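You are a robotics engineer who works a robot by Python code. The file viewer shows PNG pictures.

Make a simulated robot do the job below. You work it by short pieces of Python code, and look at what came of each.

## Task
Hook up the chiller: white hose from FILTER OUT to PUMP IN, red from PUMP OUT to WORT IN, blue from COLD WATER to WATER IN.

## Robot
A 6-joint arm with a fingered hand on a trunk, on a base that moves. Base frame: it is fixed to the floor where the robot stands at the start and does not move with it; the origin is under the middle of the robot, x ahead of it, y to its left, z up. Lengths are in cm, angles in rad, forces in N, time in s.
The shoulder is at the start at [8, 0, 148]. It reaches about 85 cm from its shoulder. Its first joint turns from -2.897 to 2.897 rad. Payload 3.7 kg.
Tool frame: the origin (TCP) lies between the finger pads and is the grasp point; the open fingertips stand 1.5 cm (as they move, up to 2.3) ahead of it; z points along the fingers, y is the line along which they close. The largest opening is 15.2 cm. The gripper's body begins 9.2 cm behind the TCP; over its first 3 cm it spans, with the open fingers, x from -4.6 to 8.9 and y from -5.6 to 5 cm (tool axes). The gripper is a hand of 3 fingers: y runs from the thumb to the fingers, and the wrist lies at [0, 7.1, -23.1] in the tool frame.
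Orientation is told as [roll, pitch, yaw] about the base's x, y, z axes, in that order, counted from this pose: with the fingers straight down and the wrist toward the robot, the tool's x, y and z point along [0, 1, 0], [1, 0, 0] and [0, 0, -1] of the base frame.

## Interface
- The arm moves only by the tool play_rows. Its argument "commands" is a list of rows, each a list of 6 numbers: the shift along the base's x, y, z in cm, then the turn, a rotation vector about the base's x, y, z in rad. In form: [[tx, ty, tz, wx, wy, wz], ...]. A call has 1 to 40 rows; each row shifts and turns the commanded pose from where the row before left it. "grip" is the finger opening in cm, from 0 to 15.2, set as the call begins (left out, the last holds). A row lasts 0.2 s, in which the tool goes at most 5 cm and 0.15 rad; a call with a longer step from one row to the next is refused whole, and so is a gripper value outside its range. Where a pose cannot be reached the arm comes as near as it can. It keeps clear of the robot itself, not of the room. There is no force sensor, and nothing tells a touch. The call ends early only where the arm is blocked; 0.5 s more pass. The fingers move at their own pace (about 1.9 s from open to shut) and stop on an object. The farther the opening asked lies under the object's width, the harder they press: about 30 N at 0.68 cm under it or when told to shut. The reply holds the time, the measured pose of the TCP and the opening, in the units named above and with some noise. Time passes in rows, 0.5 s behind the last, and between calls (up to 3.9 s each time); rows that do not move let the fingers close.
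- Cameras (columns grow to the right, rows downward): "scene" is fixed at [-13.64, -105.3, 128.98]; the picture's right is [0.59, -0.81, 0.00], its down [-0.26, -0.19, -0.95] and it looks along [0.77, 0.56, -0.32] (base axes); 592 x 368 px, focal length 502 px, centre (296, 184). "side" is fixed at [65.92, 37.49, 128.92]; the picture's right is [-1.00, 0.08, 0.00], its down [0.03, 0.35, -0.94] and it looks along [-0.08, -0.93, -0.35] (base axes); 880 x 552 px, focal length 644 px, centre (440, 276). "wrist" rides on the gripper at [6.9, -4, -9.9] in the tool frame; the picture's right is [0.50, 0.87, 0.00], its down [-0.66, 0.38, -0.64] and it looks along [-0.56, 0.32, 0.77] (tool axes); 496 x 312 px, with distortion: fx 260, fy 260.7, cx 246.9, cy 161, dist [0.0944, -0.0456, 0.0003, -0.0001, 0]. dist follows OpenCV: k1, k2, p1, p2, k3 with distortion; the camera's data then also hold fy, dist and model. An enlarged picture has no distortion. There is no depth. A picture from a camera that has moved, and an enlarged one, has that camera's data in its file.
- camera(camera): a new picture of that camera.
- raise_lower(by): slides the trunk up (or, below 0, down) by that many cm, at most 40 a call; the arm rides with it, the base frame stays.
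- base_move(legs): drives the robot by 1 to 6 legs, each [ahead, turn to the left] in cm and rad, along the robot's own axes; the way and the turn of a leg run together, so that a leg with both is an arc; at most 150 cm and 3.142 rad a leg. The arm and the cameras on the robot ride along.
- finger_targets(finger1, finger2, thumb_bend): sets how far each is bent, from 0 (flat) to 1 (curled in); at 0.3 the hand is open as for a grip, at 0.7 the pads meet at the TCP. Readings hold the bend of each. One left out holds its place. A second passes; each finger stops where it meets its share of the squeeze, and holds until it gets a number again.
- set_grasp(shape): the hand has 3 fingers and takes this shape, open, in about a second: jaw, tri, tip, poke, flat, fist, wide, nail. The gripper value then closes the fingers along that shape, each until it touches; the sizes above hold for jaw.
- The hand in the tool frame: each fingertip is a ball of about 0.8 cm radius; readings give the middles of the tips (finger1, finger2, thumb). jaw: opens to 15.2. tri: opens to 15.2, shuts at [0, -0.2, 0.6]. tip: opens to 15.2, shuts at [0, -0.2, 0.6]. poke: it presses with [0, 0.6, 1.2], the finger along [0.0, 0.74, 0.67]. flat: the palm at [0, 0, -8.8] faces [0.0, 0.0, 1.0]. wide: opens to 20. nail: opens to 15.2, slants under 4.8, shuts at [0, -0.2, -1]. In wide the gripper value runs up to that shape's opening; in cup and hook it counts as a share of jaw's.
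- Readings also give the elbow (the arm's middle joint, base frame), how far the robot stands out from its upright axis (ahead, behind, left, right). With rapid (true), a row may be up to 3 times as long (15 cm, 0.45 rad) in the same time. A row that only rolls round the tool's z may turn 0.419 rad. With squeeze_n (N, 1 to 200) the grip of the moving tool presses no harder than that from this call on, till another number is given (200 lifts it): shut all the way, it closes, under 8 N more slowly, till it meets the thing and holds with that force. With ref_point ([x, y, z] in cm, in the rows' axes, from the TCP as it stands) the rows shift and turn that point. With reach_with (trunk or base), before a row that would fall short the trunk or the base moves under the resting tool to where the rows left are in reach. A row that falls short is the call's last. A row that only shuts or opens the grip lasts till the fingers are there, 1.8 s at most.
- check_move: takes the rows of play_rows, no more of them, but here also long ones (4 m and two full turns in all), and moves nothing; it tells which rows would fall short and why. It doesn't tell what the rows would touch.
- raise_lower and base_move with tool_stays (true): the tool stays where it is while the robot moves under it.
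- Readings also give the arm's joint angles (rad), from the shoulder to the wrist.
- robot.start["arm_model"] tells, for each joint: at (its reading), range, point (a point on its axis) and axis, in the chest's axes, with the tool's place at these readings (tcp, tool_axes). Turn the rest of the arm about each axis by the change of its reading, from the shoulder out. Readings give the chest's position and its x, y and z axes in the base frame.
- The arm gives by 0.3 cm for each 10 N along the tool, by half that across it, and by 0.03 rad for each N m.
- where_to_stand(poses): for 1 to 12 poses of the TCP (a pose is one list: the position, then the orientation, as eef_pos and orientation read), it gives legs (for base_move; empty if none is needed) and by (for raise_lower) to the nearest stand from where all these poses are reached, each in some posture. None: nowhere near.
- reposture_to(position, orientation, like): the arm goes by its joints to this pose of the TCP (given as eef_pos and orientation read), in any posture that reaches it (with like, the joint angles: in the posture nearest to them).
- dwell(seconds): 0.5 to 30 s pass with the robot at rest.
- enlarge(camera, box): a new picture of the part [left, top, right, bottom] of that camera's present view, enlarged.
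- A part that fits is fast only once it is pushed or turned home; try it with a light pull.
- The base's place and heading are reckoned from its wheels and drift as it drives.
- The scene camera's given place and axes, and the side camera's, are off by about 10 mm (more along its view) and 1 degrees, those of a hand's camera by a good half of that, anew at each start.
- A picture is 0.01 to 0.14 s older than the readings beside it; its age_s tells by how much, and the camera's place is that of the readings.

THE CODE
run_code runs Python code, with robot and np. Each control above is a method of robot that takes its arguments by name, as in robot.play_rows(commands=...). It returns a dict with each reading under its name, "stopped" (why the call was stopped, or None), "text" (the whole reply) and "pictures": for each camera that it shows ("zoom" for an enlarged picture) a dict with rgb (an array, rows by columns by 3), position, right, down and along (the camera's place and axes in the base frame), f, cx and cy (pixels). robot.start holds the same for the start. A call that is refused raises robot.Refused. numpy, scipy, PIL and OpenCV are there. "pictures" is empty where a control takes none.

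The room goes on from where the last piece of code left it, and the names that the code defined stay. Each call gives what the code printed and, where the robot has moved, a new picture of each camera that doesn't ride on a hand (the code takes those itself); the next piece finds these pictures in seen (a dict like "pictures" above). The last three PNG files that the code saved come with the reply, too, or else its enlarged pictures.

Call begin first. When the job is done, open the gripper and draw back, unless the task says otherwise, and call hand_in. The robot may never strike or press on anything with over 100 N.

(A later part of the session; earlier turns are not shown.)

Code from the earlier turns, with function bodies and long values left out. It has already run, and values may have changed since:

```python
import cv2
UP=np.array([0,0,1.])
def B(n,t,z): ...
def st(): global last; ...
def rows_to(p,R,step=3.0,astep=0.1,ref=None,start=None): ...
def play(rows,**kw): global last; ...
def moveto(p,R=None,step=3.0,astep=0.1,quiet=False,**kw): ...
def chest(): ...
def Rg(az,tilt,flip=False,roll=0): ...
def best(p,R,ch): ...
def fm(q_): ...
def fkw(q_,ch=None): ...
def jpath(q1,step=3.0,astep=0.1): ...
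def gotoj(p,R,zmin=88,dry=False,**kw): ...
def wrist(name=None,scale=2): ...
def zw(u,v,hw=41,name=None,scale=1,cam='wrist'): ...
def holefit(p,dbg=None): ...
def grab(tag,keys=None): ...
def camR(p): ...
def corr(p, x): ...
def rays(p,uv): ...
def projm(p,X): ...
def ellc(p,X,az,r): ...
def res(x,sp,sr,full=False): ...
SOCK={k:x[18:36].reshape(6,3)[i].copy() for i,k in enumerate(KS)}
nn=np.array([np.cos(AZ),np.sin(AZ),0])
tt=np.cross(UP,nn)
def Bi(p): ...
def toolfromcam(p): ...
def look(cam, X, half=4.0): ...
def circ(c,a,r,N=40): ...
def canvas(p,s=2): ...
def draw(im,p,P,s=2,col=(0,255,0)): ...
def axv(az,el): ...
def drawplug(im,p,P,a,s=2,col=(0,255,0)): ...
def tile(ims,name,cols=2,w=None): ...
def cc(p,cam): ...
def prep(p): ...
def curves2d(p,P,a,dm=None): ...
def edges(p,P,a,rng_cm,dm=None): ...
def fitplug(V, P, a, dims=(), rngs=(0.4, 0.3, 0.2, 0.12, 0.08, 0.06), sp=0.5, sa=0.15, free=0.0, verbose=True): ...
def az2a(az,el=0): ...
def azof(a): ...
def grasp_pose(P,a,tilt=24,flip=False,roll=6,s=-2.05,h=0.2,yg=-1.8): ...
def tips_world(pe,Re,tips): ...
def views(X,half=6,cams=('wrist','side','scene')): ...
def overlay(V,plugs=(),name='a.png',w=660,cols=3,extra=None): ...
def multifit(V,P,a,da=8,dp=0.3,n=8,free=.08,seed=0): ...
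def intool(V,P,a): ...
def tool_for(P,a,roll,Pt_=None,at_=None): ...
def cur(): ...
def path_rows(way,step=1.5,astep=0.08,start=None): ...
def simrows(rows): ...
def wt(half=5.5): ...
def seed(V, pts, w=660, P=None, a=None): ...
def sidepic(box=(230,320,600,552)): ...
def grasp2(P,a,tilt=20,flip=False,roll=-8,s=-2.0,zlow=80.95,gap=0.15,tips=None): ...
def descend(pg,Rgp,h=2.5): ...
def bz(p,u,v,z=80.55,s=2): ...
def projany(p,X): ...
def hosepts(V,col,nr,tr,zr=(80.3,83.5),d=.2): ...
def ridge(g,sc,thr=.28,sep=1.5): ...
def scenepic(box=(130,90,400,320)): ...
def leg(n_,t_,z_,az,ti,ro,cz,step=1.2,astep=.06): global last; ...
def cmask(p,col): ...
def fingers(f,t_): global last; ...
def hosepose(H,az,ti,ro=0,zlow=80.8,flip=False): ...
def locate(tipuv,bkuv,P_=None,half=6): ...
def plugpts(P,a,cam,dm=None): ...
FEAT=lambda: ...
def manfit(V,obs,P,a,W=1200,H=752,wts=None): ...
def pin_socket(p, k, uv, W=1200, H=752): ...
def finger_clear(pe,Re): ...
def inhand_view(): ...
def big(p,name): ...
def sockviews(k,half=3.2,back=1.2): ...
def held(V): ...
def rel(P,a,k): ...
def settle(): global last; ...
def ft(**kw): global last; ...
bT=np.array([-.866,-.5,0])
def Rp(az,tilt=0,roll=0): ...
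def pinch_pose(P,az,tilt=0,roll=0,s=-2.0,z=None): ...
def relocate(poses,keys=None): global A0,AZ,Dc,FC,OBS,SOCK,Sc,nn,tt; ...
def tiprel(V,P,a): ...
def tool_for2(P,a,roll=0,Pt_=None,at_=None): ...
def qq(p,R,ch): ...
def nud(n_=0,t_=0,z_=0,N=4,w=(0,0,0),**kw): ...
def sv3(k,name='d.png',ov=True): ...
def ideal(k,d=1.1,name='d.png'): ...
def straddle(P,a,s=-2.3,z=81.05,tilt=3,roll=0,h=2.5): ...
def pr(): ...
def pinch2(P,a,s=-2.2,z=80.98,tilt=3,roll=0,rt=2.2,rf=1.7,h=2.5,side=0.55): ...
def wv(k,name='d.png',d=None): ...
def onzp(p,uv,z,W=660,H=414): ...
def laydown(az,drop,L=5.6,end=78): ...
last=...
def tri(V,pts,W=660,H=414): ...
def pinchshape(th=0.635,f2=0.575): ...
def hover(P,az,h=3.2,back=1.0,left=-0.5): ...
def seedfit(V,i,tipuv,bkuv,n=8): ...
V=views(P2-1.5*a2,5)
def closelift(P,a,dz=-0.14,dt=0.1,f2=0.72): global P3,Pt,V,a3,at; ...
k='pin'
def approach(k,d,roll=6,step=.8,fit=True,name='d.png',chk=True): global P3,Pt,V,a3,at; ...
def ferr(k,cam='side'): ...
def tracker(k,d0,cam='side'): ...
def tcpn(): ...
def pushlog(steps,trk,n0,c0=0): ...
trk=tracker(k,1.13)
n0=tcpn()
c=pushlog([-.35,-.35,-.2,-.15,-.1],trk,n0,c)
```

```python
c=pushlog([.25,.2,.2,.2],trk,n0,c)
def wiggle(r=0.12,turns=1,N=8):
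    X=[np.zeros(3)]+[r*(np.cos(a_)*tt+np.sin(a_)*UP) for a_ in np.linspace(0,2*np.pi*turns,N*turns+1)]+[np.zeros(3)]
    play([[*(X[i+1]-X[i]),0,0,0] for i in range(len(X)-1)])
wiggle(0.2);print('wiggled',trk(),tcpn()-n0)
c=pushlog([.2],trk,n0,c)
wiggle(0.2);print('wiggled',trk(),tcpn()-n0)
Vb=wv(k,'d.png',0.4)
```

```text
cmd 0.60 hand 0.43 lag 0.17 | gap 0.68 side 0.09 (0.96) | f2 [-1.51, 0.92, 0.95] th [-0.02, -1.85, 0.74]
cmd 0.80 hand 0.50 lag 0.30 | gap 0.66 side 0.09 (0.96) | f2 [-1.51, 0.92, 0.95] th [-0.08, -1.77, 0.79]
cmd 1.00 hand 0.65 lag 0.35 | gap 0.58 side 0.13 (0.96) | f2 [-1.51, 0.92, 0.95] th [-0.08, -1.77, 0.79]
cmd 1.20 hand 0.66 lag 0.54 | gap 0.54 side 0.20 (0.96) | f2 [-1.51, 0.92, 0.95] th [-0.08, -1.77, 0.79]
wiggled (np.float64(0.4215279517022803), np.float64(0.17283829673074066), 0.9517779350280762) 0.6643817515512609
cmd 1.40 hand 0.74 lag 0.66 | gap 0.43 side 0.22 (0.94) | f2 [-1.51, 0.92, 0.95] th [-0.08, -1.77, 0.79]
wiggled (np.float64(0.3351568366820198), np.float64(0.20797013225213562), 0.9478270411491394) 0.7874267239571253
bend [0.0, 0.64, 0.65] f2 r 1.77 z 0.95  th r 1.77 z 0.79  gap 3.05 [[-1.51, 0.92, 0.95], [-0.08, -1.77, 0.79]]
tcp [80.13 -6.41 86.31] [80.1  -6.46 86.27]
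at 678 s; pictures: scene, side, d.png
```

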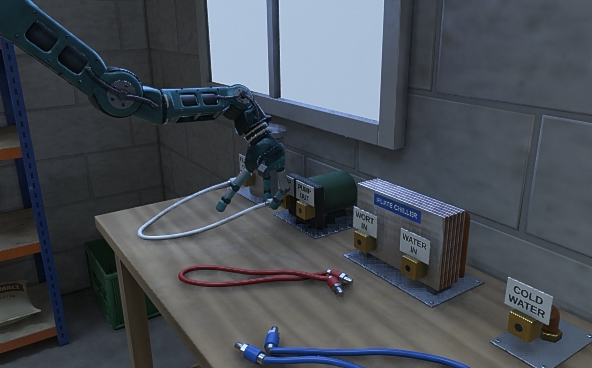

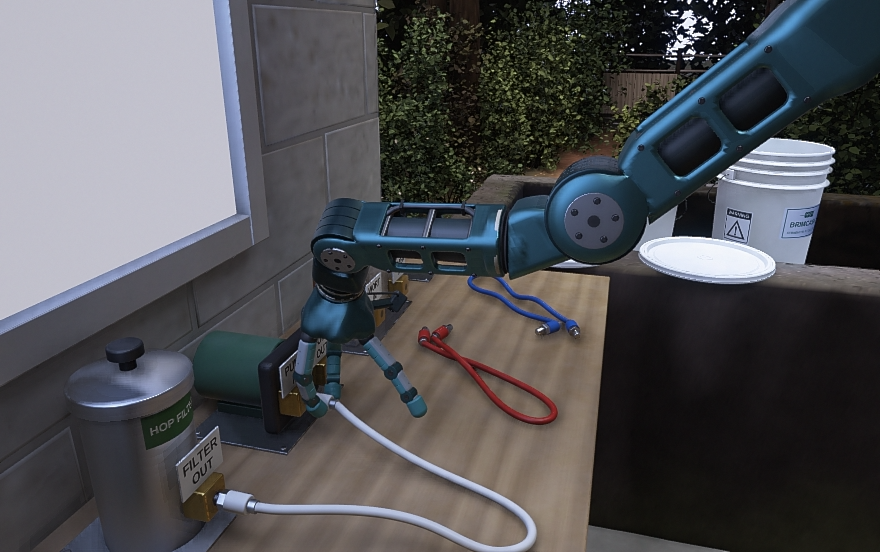

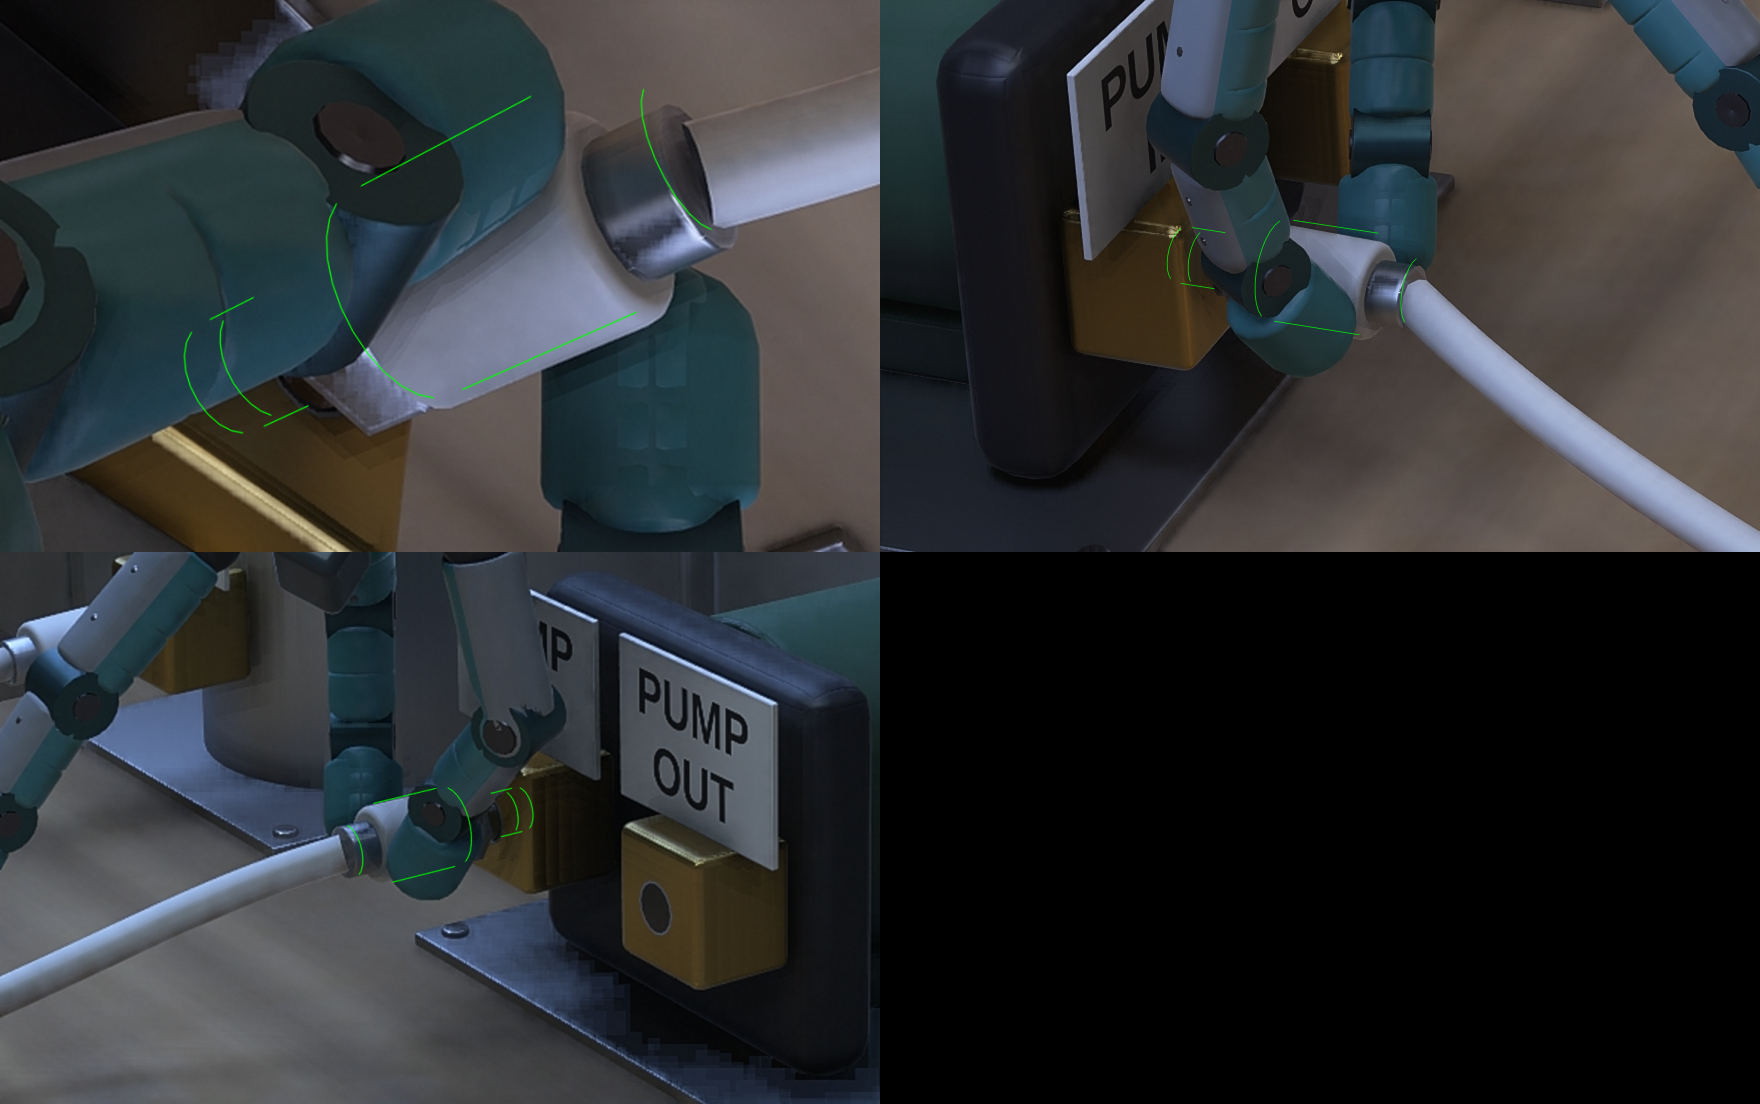

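```python
def tracker3(k,X0):
    T=[]
    for cam in('side','scene'):
        p0=ferr(k,cam);X=X0;uv=projm(p0,np.array([X,X+.1*nn,X+.1*tt,X+.1*UP]));Jm=(uv[1:]-uv[0]).T/.1;sc=p0['f']/np.linalg.norm(X-p0['position']);r=int(0.6*sc)
        u,v=np.round(uv[0]).astype(int);T.append((cam,u,v,r,sc,Jm,np.asarray(p0['rgb']).astype(np.float32)[v-r:v+r,u-r:u+r]))
    def f():
        A=[];b=[];q=[]
        for cam,u,v,r,sc,Jm,g0 in T:
            g=np.asarray(ferr(k,cam)['rgb']).astype(np.float32);m=int(1.4*sc);x0,y0=max(0,u-r-m),max(0,v-r-m)
            c=cv2.matchTemplate(g[y0:v+r+m,x0:u+r+m],g0,cv2.TM_CCOEFF_NORMED);_,mx,_,(i,j)=cv2.minMaxLoc(c)
            sp=lambda a_,b_,c_:0.5*(a_-c_)/(a_-2*b_+c_)
            di=sp(c[j,i-1],c[j,i],c[j,i+1]) if 0<i<c.shape[1]-1 else 0;dj=sp(c[j-1,i],c[j,i],c[j+1,i]) if 0<j<c.shape[0]-1 else 0
            A.append(Jm/sc);b.append(np.array([i+di+x0-(u-r),j+dj+y0-(v-r)])/sc);q.append(round(mx,2))
        A=np.vstack(A);b=np.concatenate(b);x=np.linalg.lstsq(A,b,rcond=None)[0]
        return x.round(2),round(float(np.abs(A@x-b).max()),2),q
    return f
def step(n_=0,t_=0,z_=0):
    global CM
    nud(n_,t_,z_,max(2,int(max(abs(n_),abs(t_),abs(z_))/.1)));CM=CM+[n_,t_,z_]
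    h=(Bi(cur()[0])+Bi(st()[0]))/2-H0;print('cmd',CM.round(2),'hand',h.round(2),'plug',*trk3())
Vb=[look('wrist',SOCK[k]-1.6*nn,4.2),look('side',SOCK[k]-2.2*nn,3),look('scene',SOCK[k]-1.5*nn,3)]
P3,a3=multifit(Vb,SOCK[k]-.45*nn,az2a(-2,1),da=2,dp=.08,n=5);rel(P3,a3,k)
trk3=tracker3(k,P3-3.55*a3);CM=np.zeros(3);H0=(Bi(cur()[0])+Bi(st()[0]))/2
step(0,-.2,0);step(0,-.2,0);step(0,0,.2);step(0,0,-.4);step(0,0,.2)
```

```text
score 60.2 P [83.53 -6.41 85.69] az -0.9 el -1.4 n [23, 30, 25] off [-0.0, -0.03, -0.02, 0.07, 0.08, -0.02] {}
nut [-0.41  0.15  0.01] tip [ 1.19  0.12 -0.03] az -0.9 el -1.4
cmd [ 0.  -0.2  0. ] hand [ 0.1  -0.13 -0.03] plug [-0.   -0.09 -0.01] 0.0 [0.97, 0.97]
cmd [ 0.  -0.4  0. ] hand [ 0.05 -0.2   0.03] plug [ 0.01 -0.21 -0.01] 0.0 [0.94, 0.95]
cmd [ 0.  -0.4  0.2] hand [0.29 0.02 0.04] plug [ 0.02 -0.42  0.16] 0.01 [0.92, 0.94]
cmd [ 0.  -0.4 -0.2] hand [ 0.32 -0.07 -0.12] plug [ 0.01 -0.43  0.04] 0.01 [0.86, 0.94]
cmd [ 0.  -0.4  0. ] hand [ 0.31 -0.07 -0.08] plug [ 0.01 -0.43  0.05] 0.01 [0.86, 0.93]
at 682 s; pictures: scene, side, 1574_zoom.png, 1577_zoom.png, 1578_zoom.png
```

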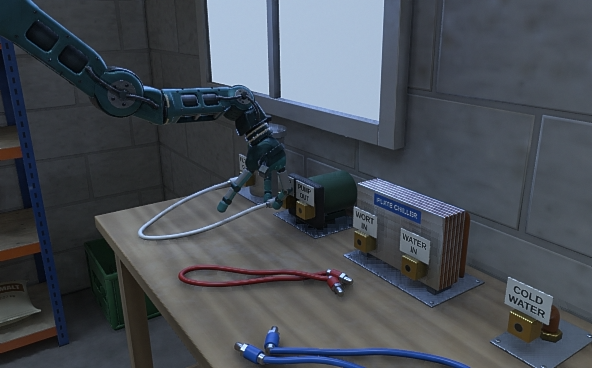

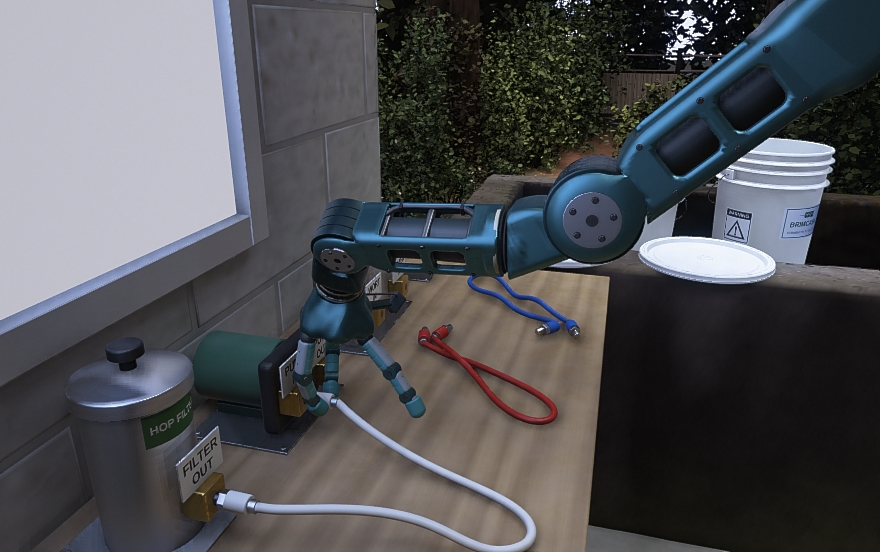

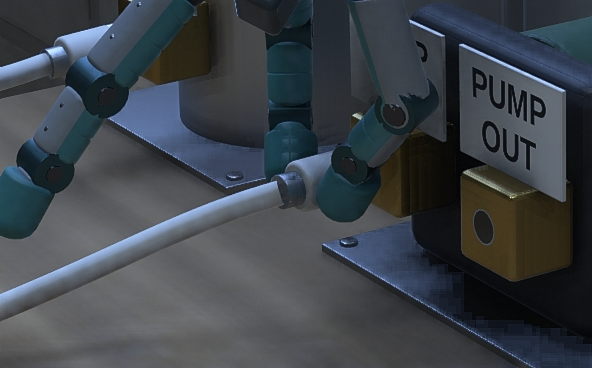

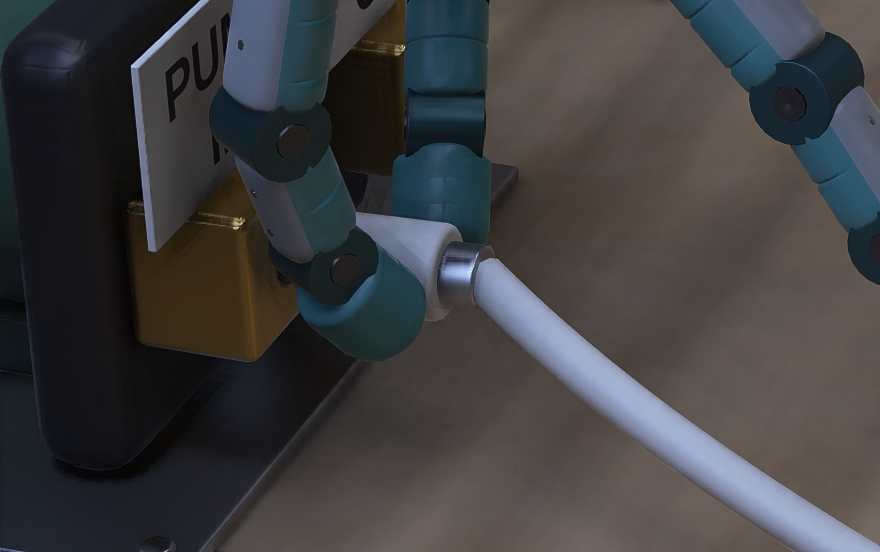

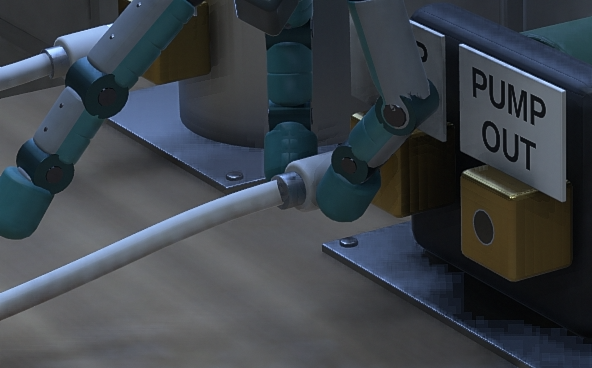

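```python
pr();step(0,.22,0);pr()
for i in range(3):step(.15);pr()
Vb=wv(k,'d.png',0.4)
```

```text
bend [0.0, 0.66, 0.61] f2 r 1.41 z 0.85  th r 2.22 z 0.48  gap 3.21 [[-1.21, 0.73, 0.85], [-0.01, -2.22, 0.48]]
cmd [ 0.   -0.18  0.  ] hand [ 0.36 -0.05 -0.02] plug [ 0.01 -0.41  0.11] 0.01 [0.87, 0.93]
bend [0.0, 0.66, 0.61] f2 r 1.41 z 0.85  th r 2.22 z 0.48  gap 3.21 [[-1.21, 0.73, 0.85], [-0.01, -2.22, 0.48]]
cmd [ 0.15 -0.18  0.  ] hand [ 0.39 -0.07 -0.06] plug [ 0.01 -0.42  0.12] 0.01 [0.86, 0.93]
bend [0.0, 0.66, 0.61] f2 r 1.41 z 0.85  th r 2.22 z 0.48  gap 3.21 [[-1.21, 0.73, 0.85], [-0.01, -2.22, 0.48]]
cmd [ 0.3  -0.18  0.  ] hand [ 0.35 -0.05 -0.04] plug [ 0.01 -0.42  0.11] 0.01 [0.86, 0.92]
bend [0.0, 0.66, 0.61] f2 r 1.41 z 0.85  th r 2.22 z 0.48  gap 3.21 [[-1.21, 0.73, 0.85], [-0.01, -2.22, 0.48]]
cmd [ 0.45 -0.18  0.  ] hand [ 0.34 -0.02 -0.07] plug [ 0.01 -0.42  0.11] 0.01 [0.85, 0.92]
bend [0.0, 0.67, 0.61] f2 r 1.41 z 0.85  th r 2.22 z 0.48  gap 3.21 [[-1.21, 0.73, 0.85], [-0.01, -2.22, 0.48]]
bend [0.0, 0.67, 0.61] f2 r 1.41 z 0.85  th r 2.22 z 0.48  gap 3.21 [[-1.21, 0.73, 0.85], [-0.01, -2.22, 0.48]]
tcp [80.44 -6.41 86.17] [80.48 -6.49 86.27]
at 684 s; pictures: scene, side, d.png
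```

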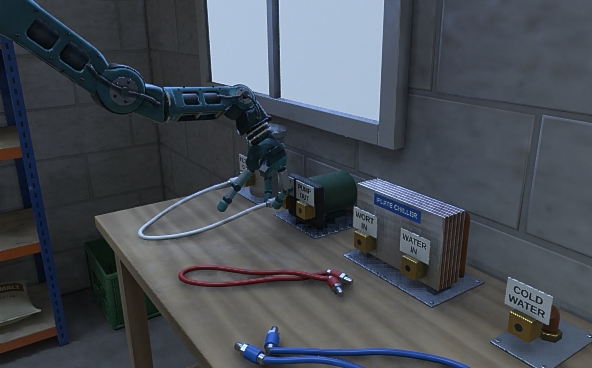

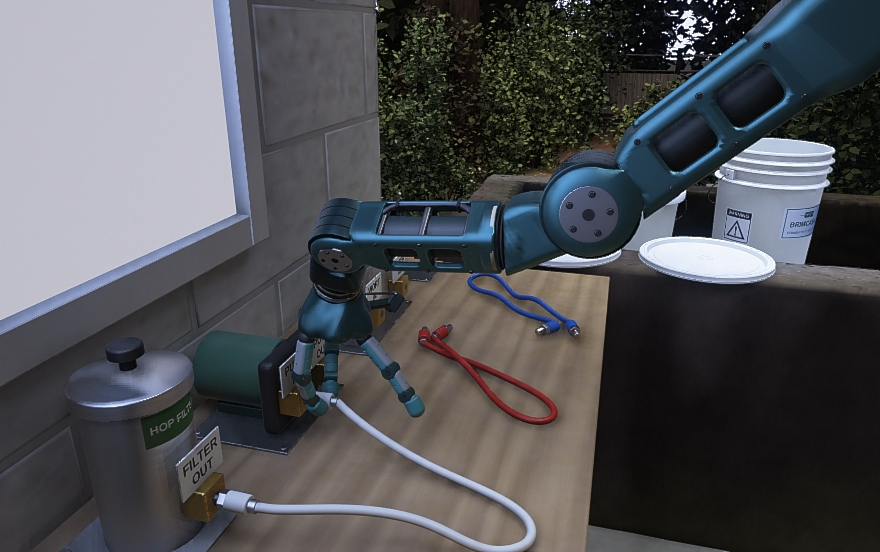

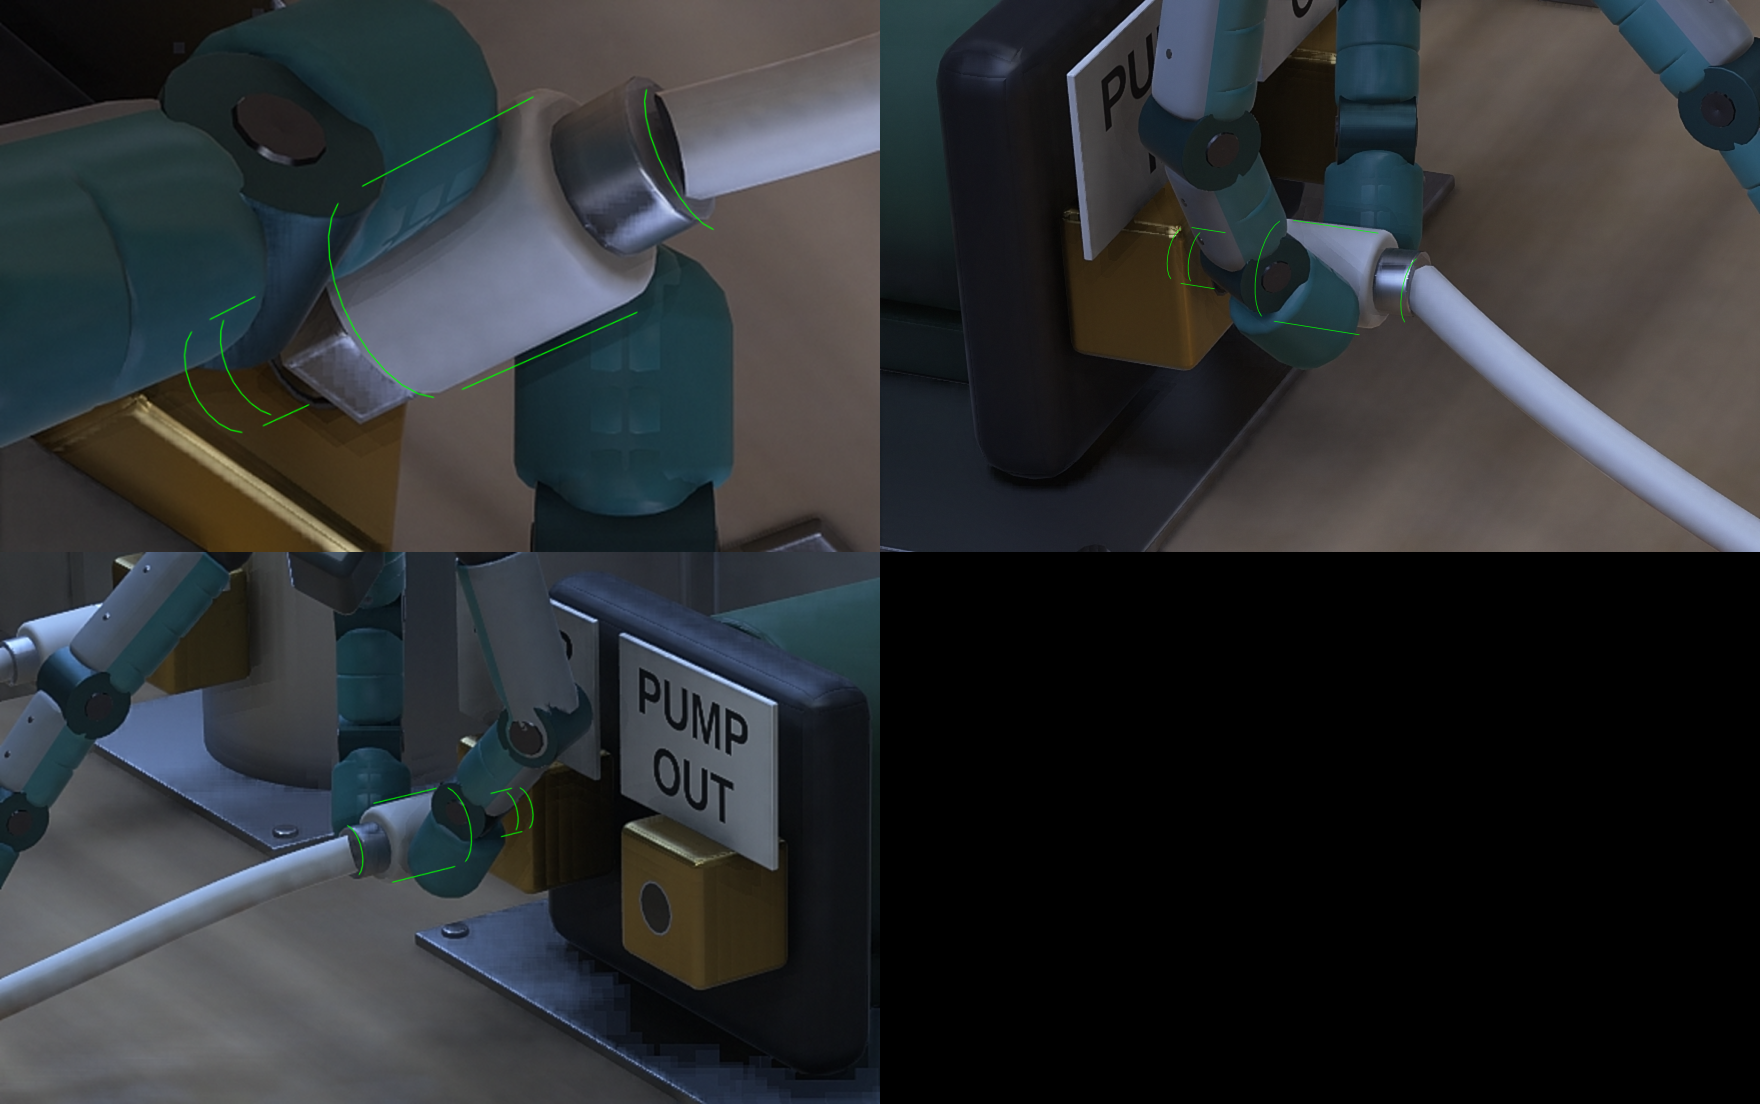

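```python
step(-.4,0.05,0);step(-.3,0,0)
for i in range(6):
    step(-.1)
    if trk3()[0][0]<-0.06:break
pr()
```

```text
cmd [ 0.05 -0.13  0.  ] hand [ 0.28 -0.04  0.02] plug [ 0.01 -0.42  0.12] 0.01 [0.86, 0.93]
cmd [-0.25 -0.13  0.  ] hand [ 0.28 -0.02  0.02] plug [ 0.02 -0.4   0.12] 0.01 [0.88, 0.93]
cmd [-0.35 -0.13  0.  ] hand [ 0.29 -0.02  0.02] plug [ 0.02 -0.4   0.12] 0.01 [0.89, 0.93]
cmd [-0.45 -0.13  0.  ] hand [ 0.27 -0.02  0.04] plug [ 0.01 -0.38  0.15] 0.01 [0.92, 0.93]
cmd [-0.55 -0.13  0.  ] hand [ 0.19 -0.04  0.05] plug [ 0.01 -0.38  0.15] 0.01 [0.92, 0.93]
cmd [-0.65 -0.13  0.  ] hand [-0.02  0.    0.19] plug [-0.02 -0.4   0.1 ] 0.02 [0.95, 0.9]
cmd [-0.75 -0.13  0.  ] hand [-0.03 -0.06  0.16] plug [-0.02 -0.41  0.07] 0.01 [0.94, 0.93]
cmd [-0.85 -0.13  0.  ] hand [-0.06 -0.08  0.18] plug [-0.02 -0.42  0.08] 0.01 [0.94, 0.95]
bend [0.0, 0.66, 0.63] f2 r 1.41 z 0.85  th r 2.29 z 0.63  gap 3.26 [[-1.21, 0.73, 0.85], [0.01, -2.29, 0.63]]
at 689 s; pictures: scene, side, 1642_zoom.png, 1643_zoom.png, 1644_zoom.png
```

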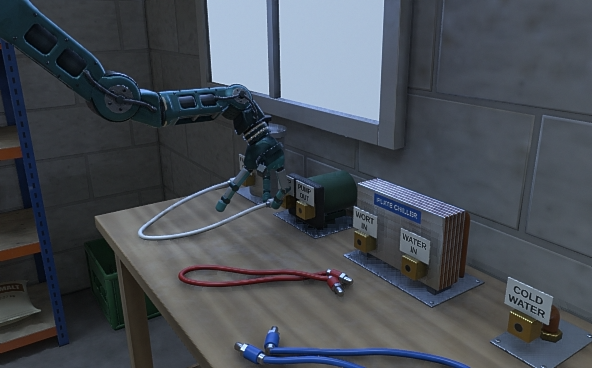

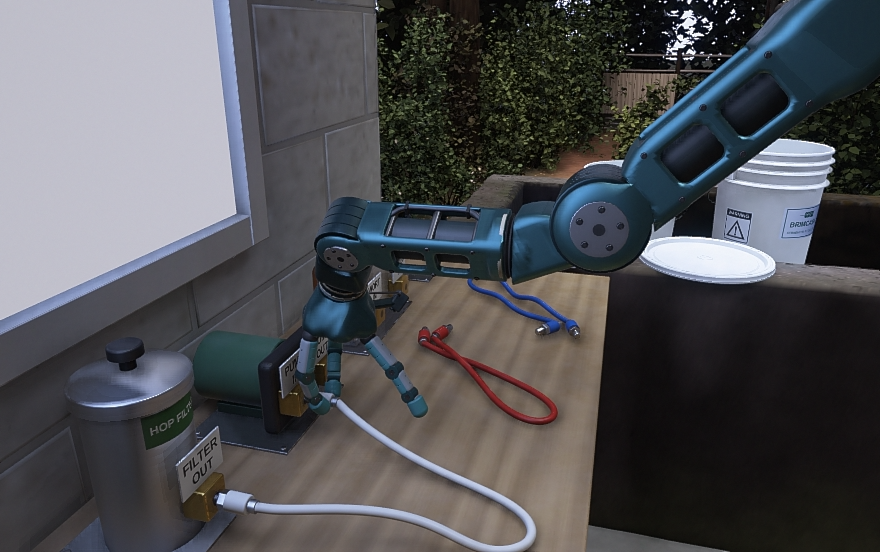

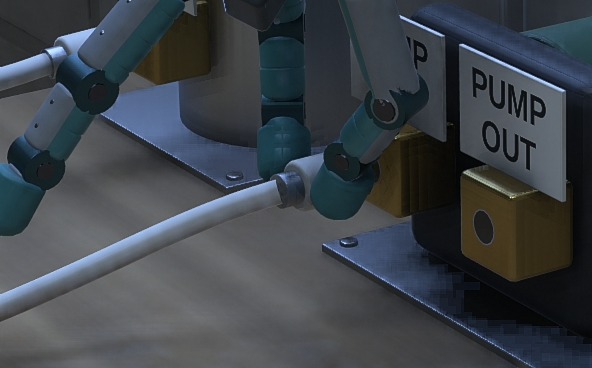

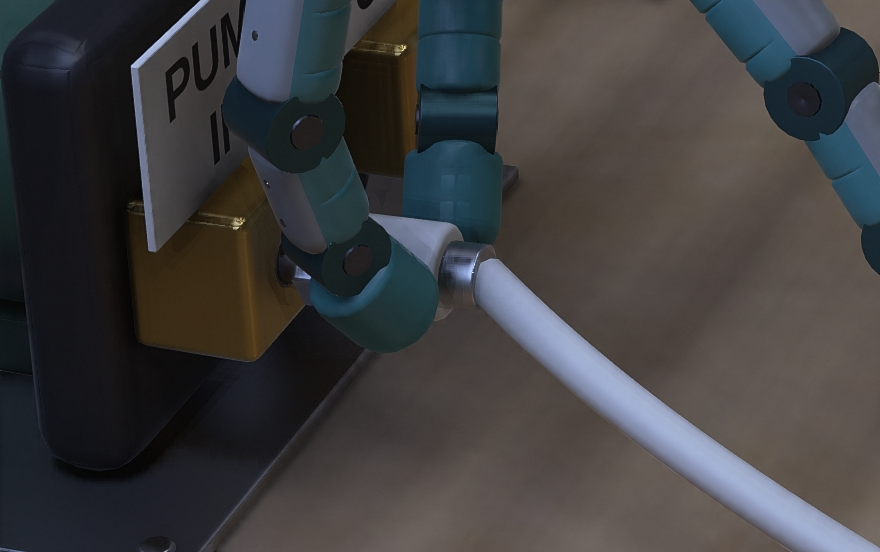

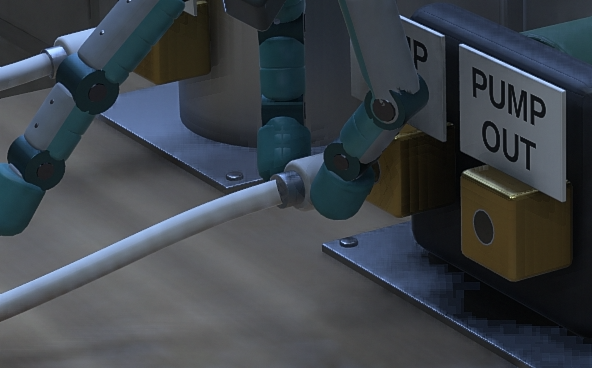

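```python
step(.5,0.1,0);step(.35);step(-.3)
def release():
    ft(thumb_bend=0.54);nud(-0.6,0.55,0,3);ft(finger2=0.57);pr();nud(-1.5,0,0.6,2);nud(-2,0,5,4)
release();print(trk3())
def seated(k,name='d.png',cams=('wrist','side','scene')):
    Vb=[look(c,SOCK[k]-1.6*nn,4.2 if c=='wrist' else 2.5) for c in cams]
    P3,a3=multifit(Vb,SOCK[k]-.45*nn,nn,da=2,dp=.08,n=4);rel(P3,a3,k)
    overlay(Vb,[],name,w=880,cols=2);return Vb
Vb=seated(k)
```

```text
cmd [-0.35 -0.03  0.  ] hand [-0.04 -0.07  0.14] plug [-0.03 -0.44  0.02] 0.01 [0.95, 0.93]
cmd [ 0.   -0.03  0.  ] hand [0.12 0.03 0.08] plug [-0.04 -0.45 -0.03] 0.01 [0.91, 0.94]
cmd [-0.3  -0.03  0.  ] hand [0.08 0.01 0.07] plug [-0.04 -0.45 -0.03] 0.01 [0.92, 0.94]
bend [0.0, 0.57, 0.54] f2 r 3.41 z 0.57  th r 3.94 z 0.57  gap 6.38 [[-2.95, 1.71, 0.57], [0.01, -3.94, 0.57]]
(array([-0.04, -0.36, -0.04]), 0.0, [0.7, 0.85])
score 130.3 P [83.49 -6.69 85.58] az -0.1 el 1.3 n [14, 60, 76] off [0.02, -0.04, 0.01, -0.03, -0.02, -0.05] {}
nut [-0.45 -0.13 -0.11] tip [ 1.15 -0.13 -0.07] az -0.1 el 1.3
at 698 s; pictures: scene, side, d.png
```

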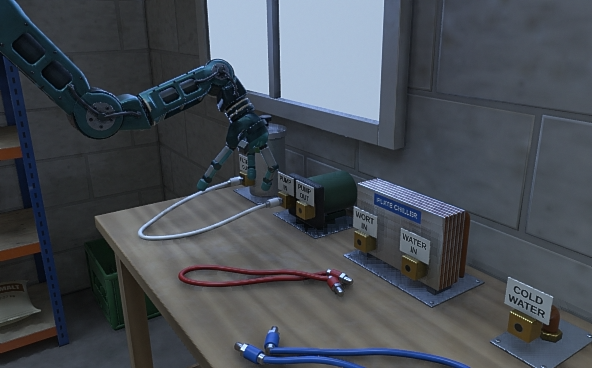

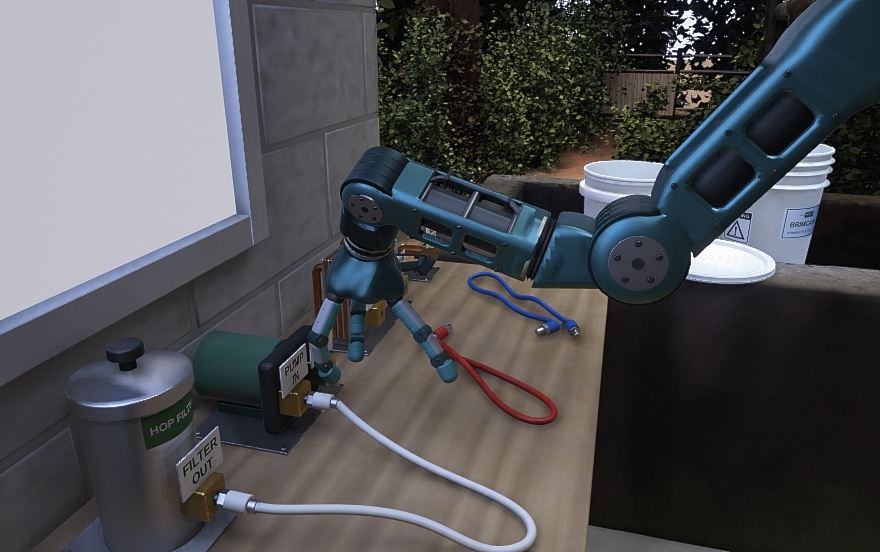

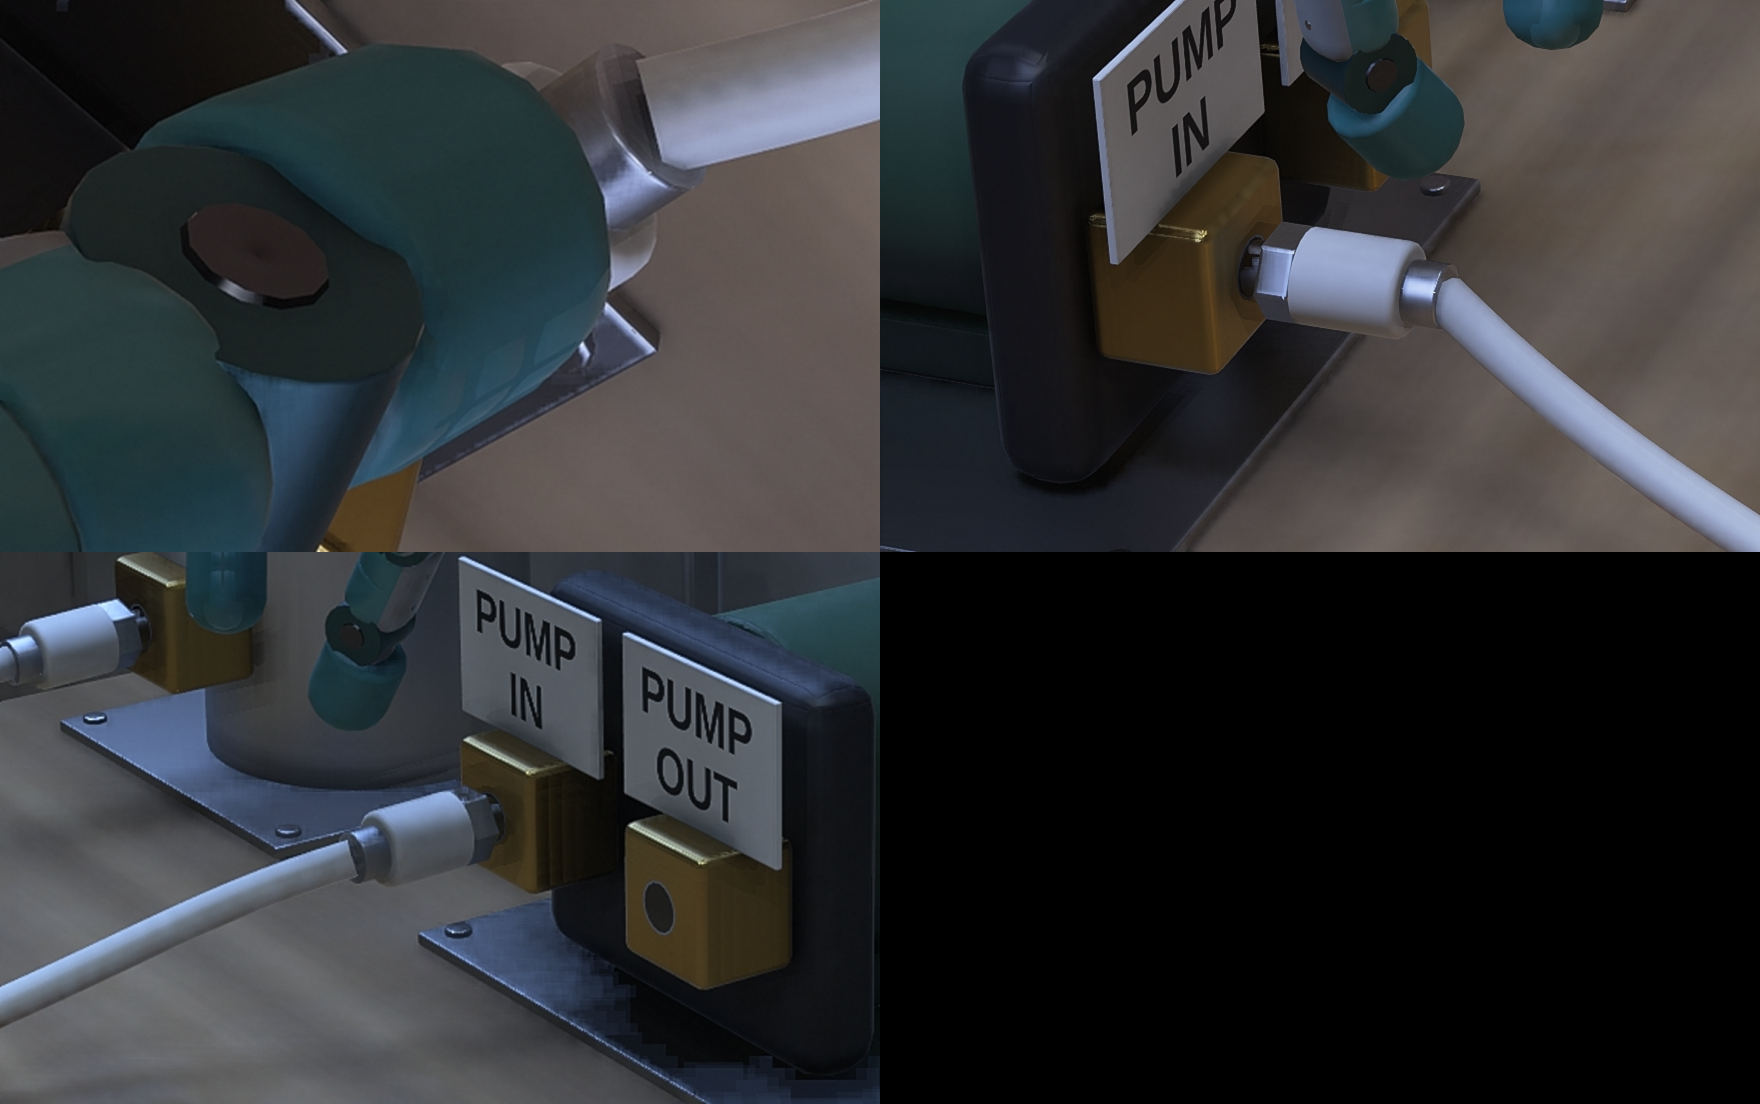

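```python
ims=[]
for kk in('filter','pin'):
    Vb=[look(c,SOCK[kk]-1.6*nn,2.0) for c in('side','scene')]
    P3,a3=multifit(Vb,SOCK[kk]-.45*nn,nn,da=2,dp=.08,n=4,free=.03);rel(P3,a3,kk)
    for p in Vb:
        im=canvas(p);drawplug(im,p,SOCK[kk]-.42*nn,nn);draw(im,p,circ(SOCK[kk],nn,.73),col=(255,0,255));ims.append(im)
tile(ims,'a.png',cols=2,w=880)
tile([sidepic((380,290,600,440)),scenepic((160,230,380,330))],'b.png',cols=2)
```

```text
score 119.0 P [83.42 13.32 85.69] az 2.2 el 4.5 n [58, 81] off [-0.01, 0.0, -0.0, -0.0] {}
nut [-0.54 -0.    0.02] tip [1.06 0.06 0.14] az 2.2 el 4.5
score 117.8 P [83.47 -6.63 85.65] az 0.5 el 1.9 n [61, 71] off [0.0, 0.0, -0.0, -0.01] {}
nut [-0.47 -0.08 -0.03] tip [ 1.13 -0.06  0.02] az 0.5 el 1.9
at 698 s; pictures: a.png, b.png
```

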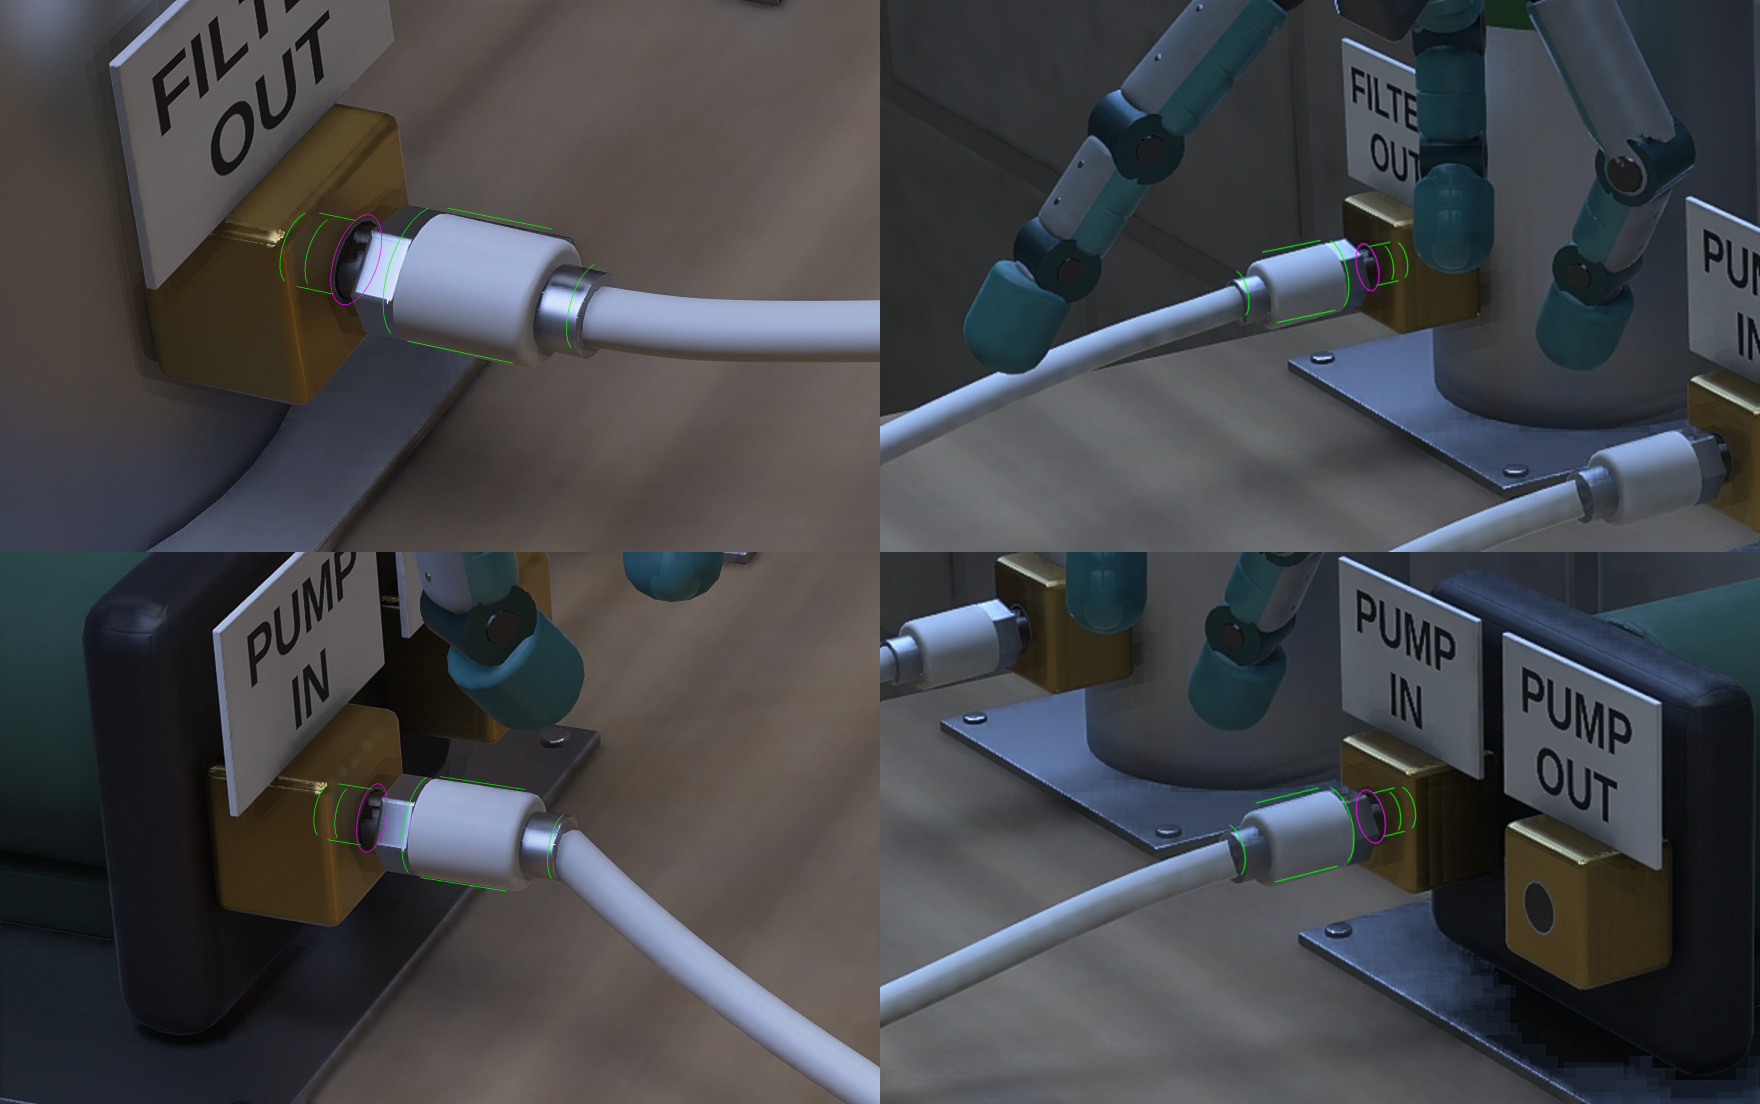

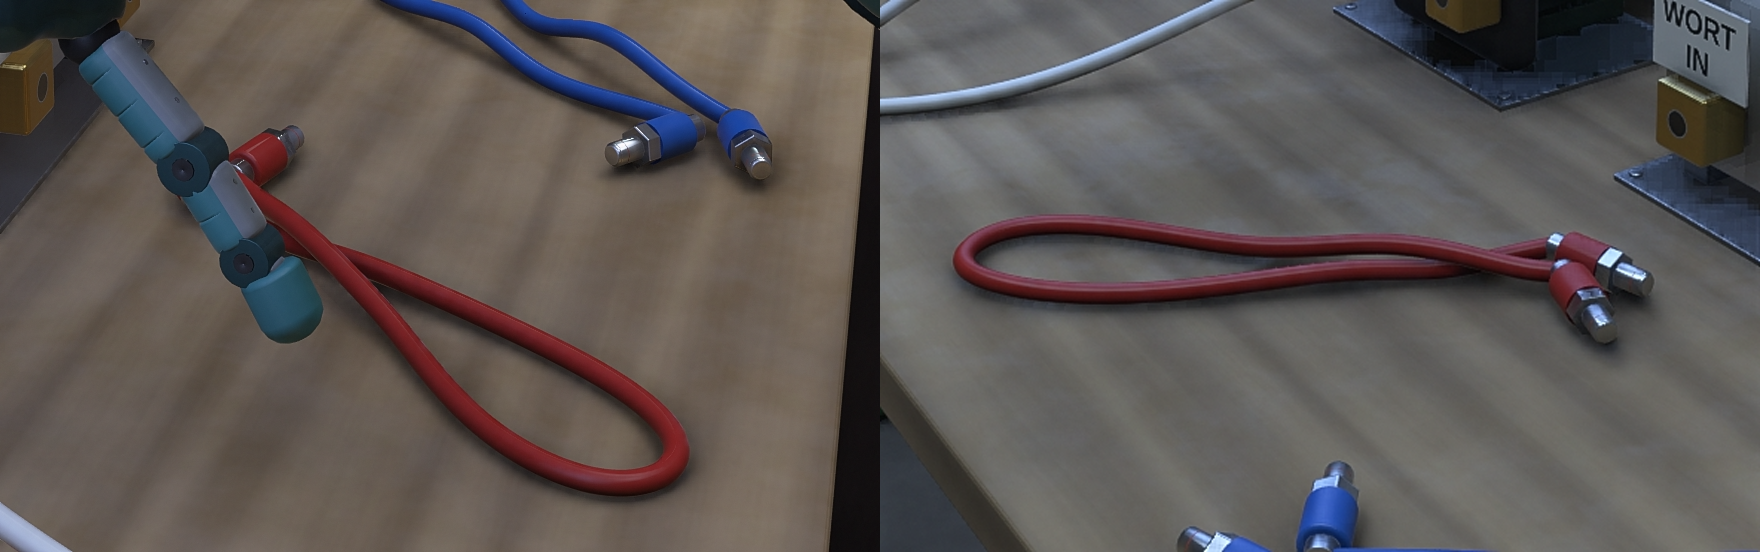

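```python
k='filter'
Vb=[look(c,SOCK[k]-1.6*nn,2.0) for c in('side','scene')]
Pf,af=multifit(Vb,SOCK[k]-.5*nn,az2a(2,4),da=2,dp=.08,n=3,free=.03)
last=robot.raise_lower(by=-10,tool_stays=True)
trkF=tracker3(k,Pf-0.7*af)
def fork_pose(G,tilt=8,roll=6,r=1.75):
    R=Rp(0,tilt,roll);return G-R@(r/2*bT+np.array([0,0,.6])),R
ft(finger2=0.59,thumb_bend=0.59);settle();pr()
G=Pf-4.5*af;p,R=fork_pose(G)
rows=path_rows([(p-2*nn+6*UP,R),(p+3*UP,R)],step=2,astep=.08)
if simrows(rows+[[0,0,-1,0,0,0]]*3+[[*(nn*.5),0,0,0]]*4):
    play(rows);pe=(cur()[0]+st()[0])/2;d=p-pe;play([[*(d/4),0,0,0]]*4)
    print(tips_world(*cur(),np.array(last['fingertips'])),Bi(G))
    Vb=wv(k,'d.png')
```

```text
score 118.6 P [83.41 13.32 85.67] az 2.4 el 4.0 n [62, 81] off [-0.01, -0.0, -0.01, 0.0] {}
bend [0.0, 0.59, 0.59] f2 r 2.97 z 0.64  th r 2.98 z 0.53  gap 5.22 [[-2.54, 1.55, 0.64], [0.05, -2.98, 0.53]]
sim ok: rows 19 min margin 0.20 elbow z 102.9 q [-0.39  0.74  1.07 -0.65 -1.54 -1.71]
[[66.38 13.3  85.6 ]
 [79.53 15.89 85.79]
 [79.54 10.68 85.37]] [78.93 13.14 85.36]
bend [0.0, 0.59, 0.59] f2 r 2.97 z 0.64  th r 2.98 z 0.53  gap 5.22 [[-2.54, 1.55, 0.64], [0.05, -2.98, 0.53]]
tcp [78.03 13.24 85.96] [77.82 13.02 85.82]
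at 705 s; pictures: scene, side, d.png
```

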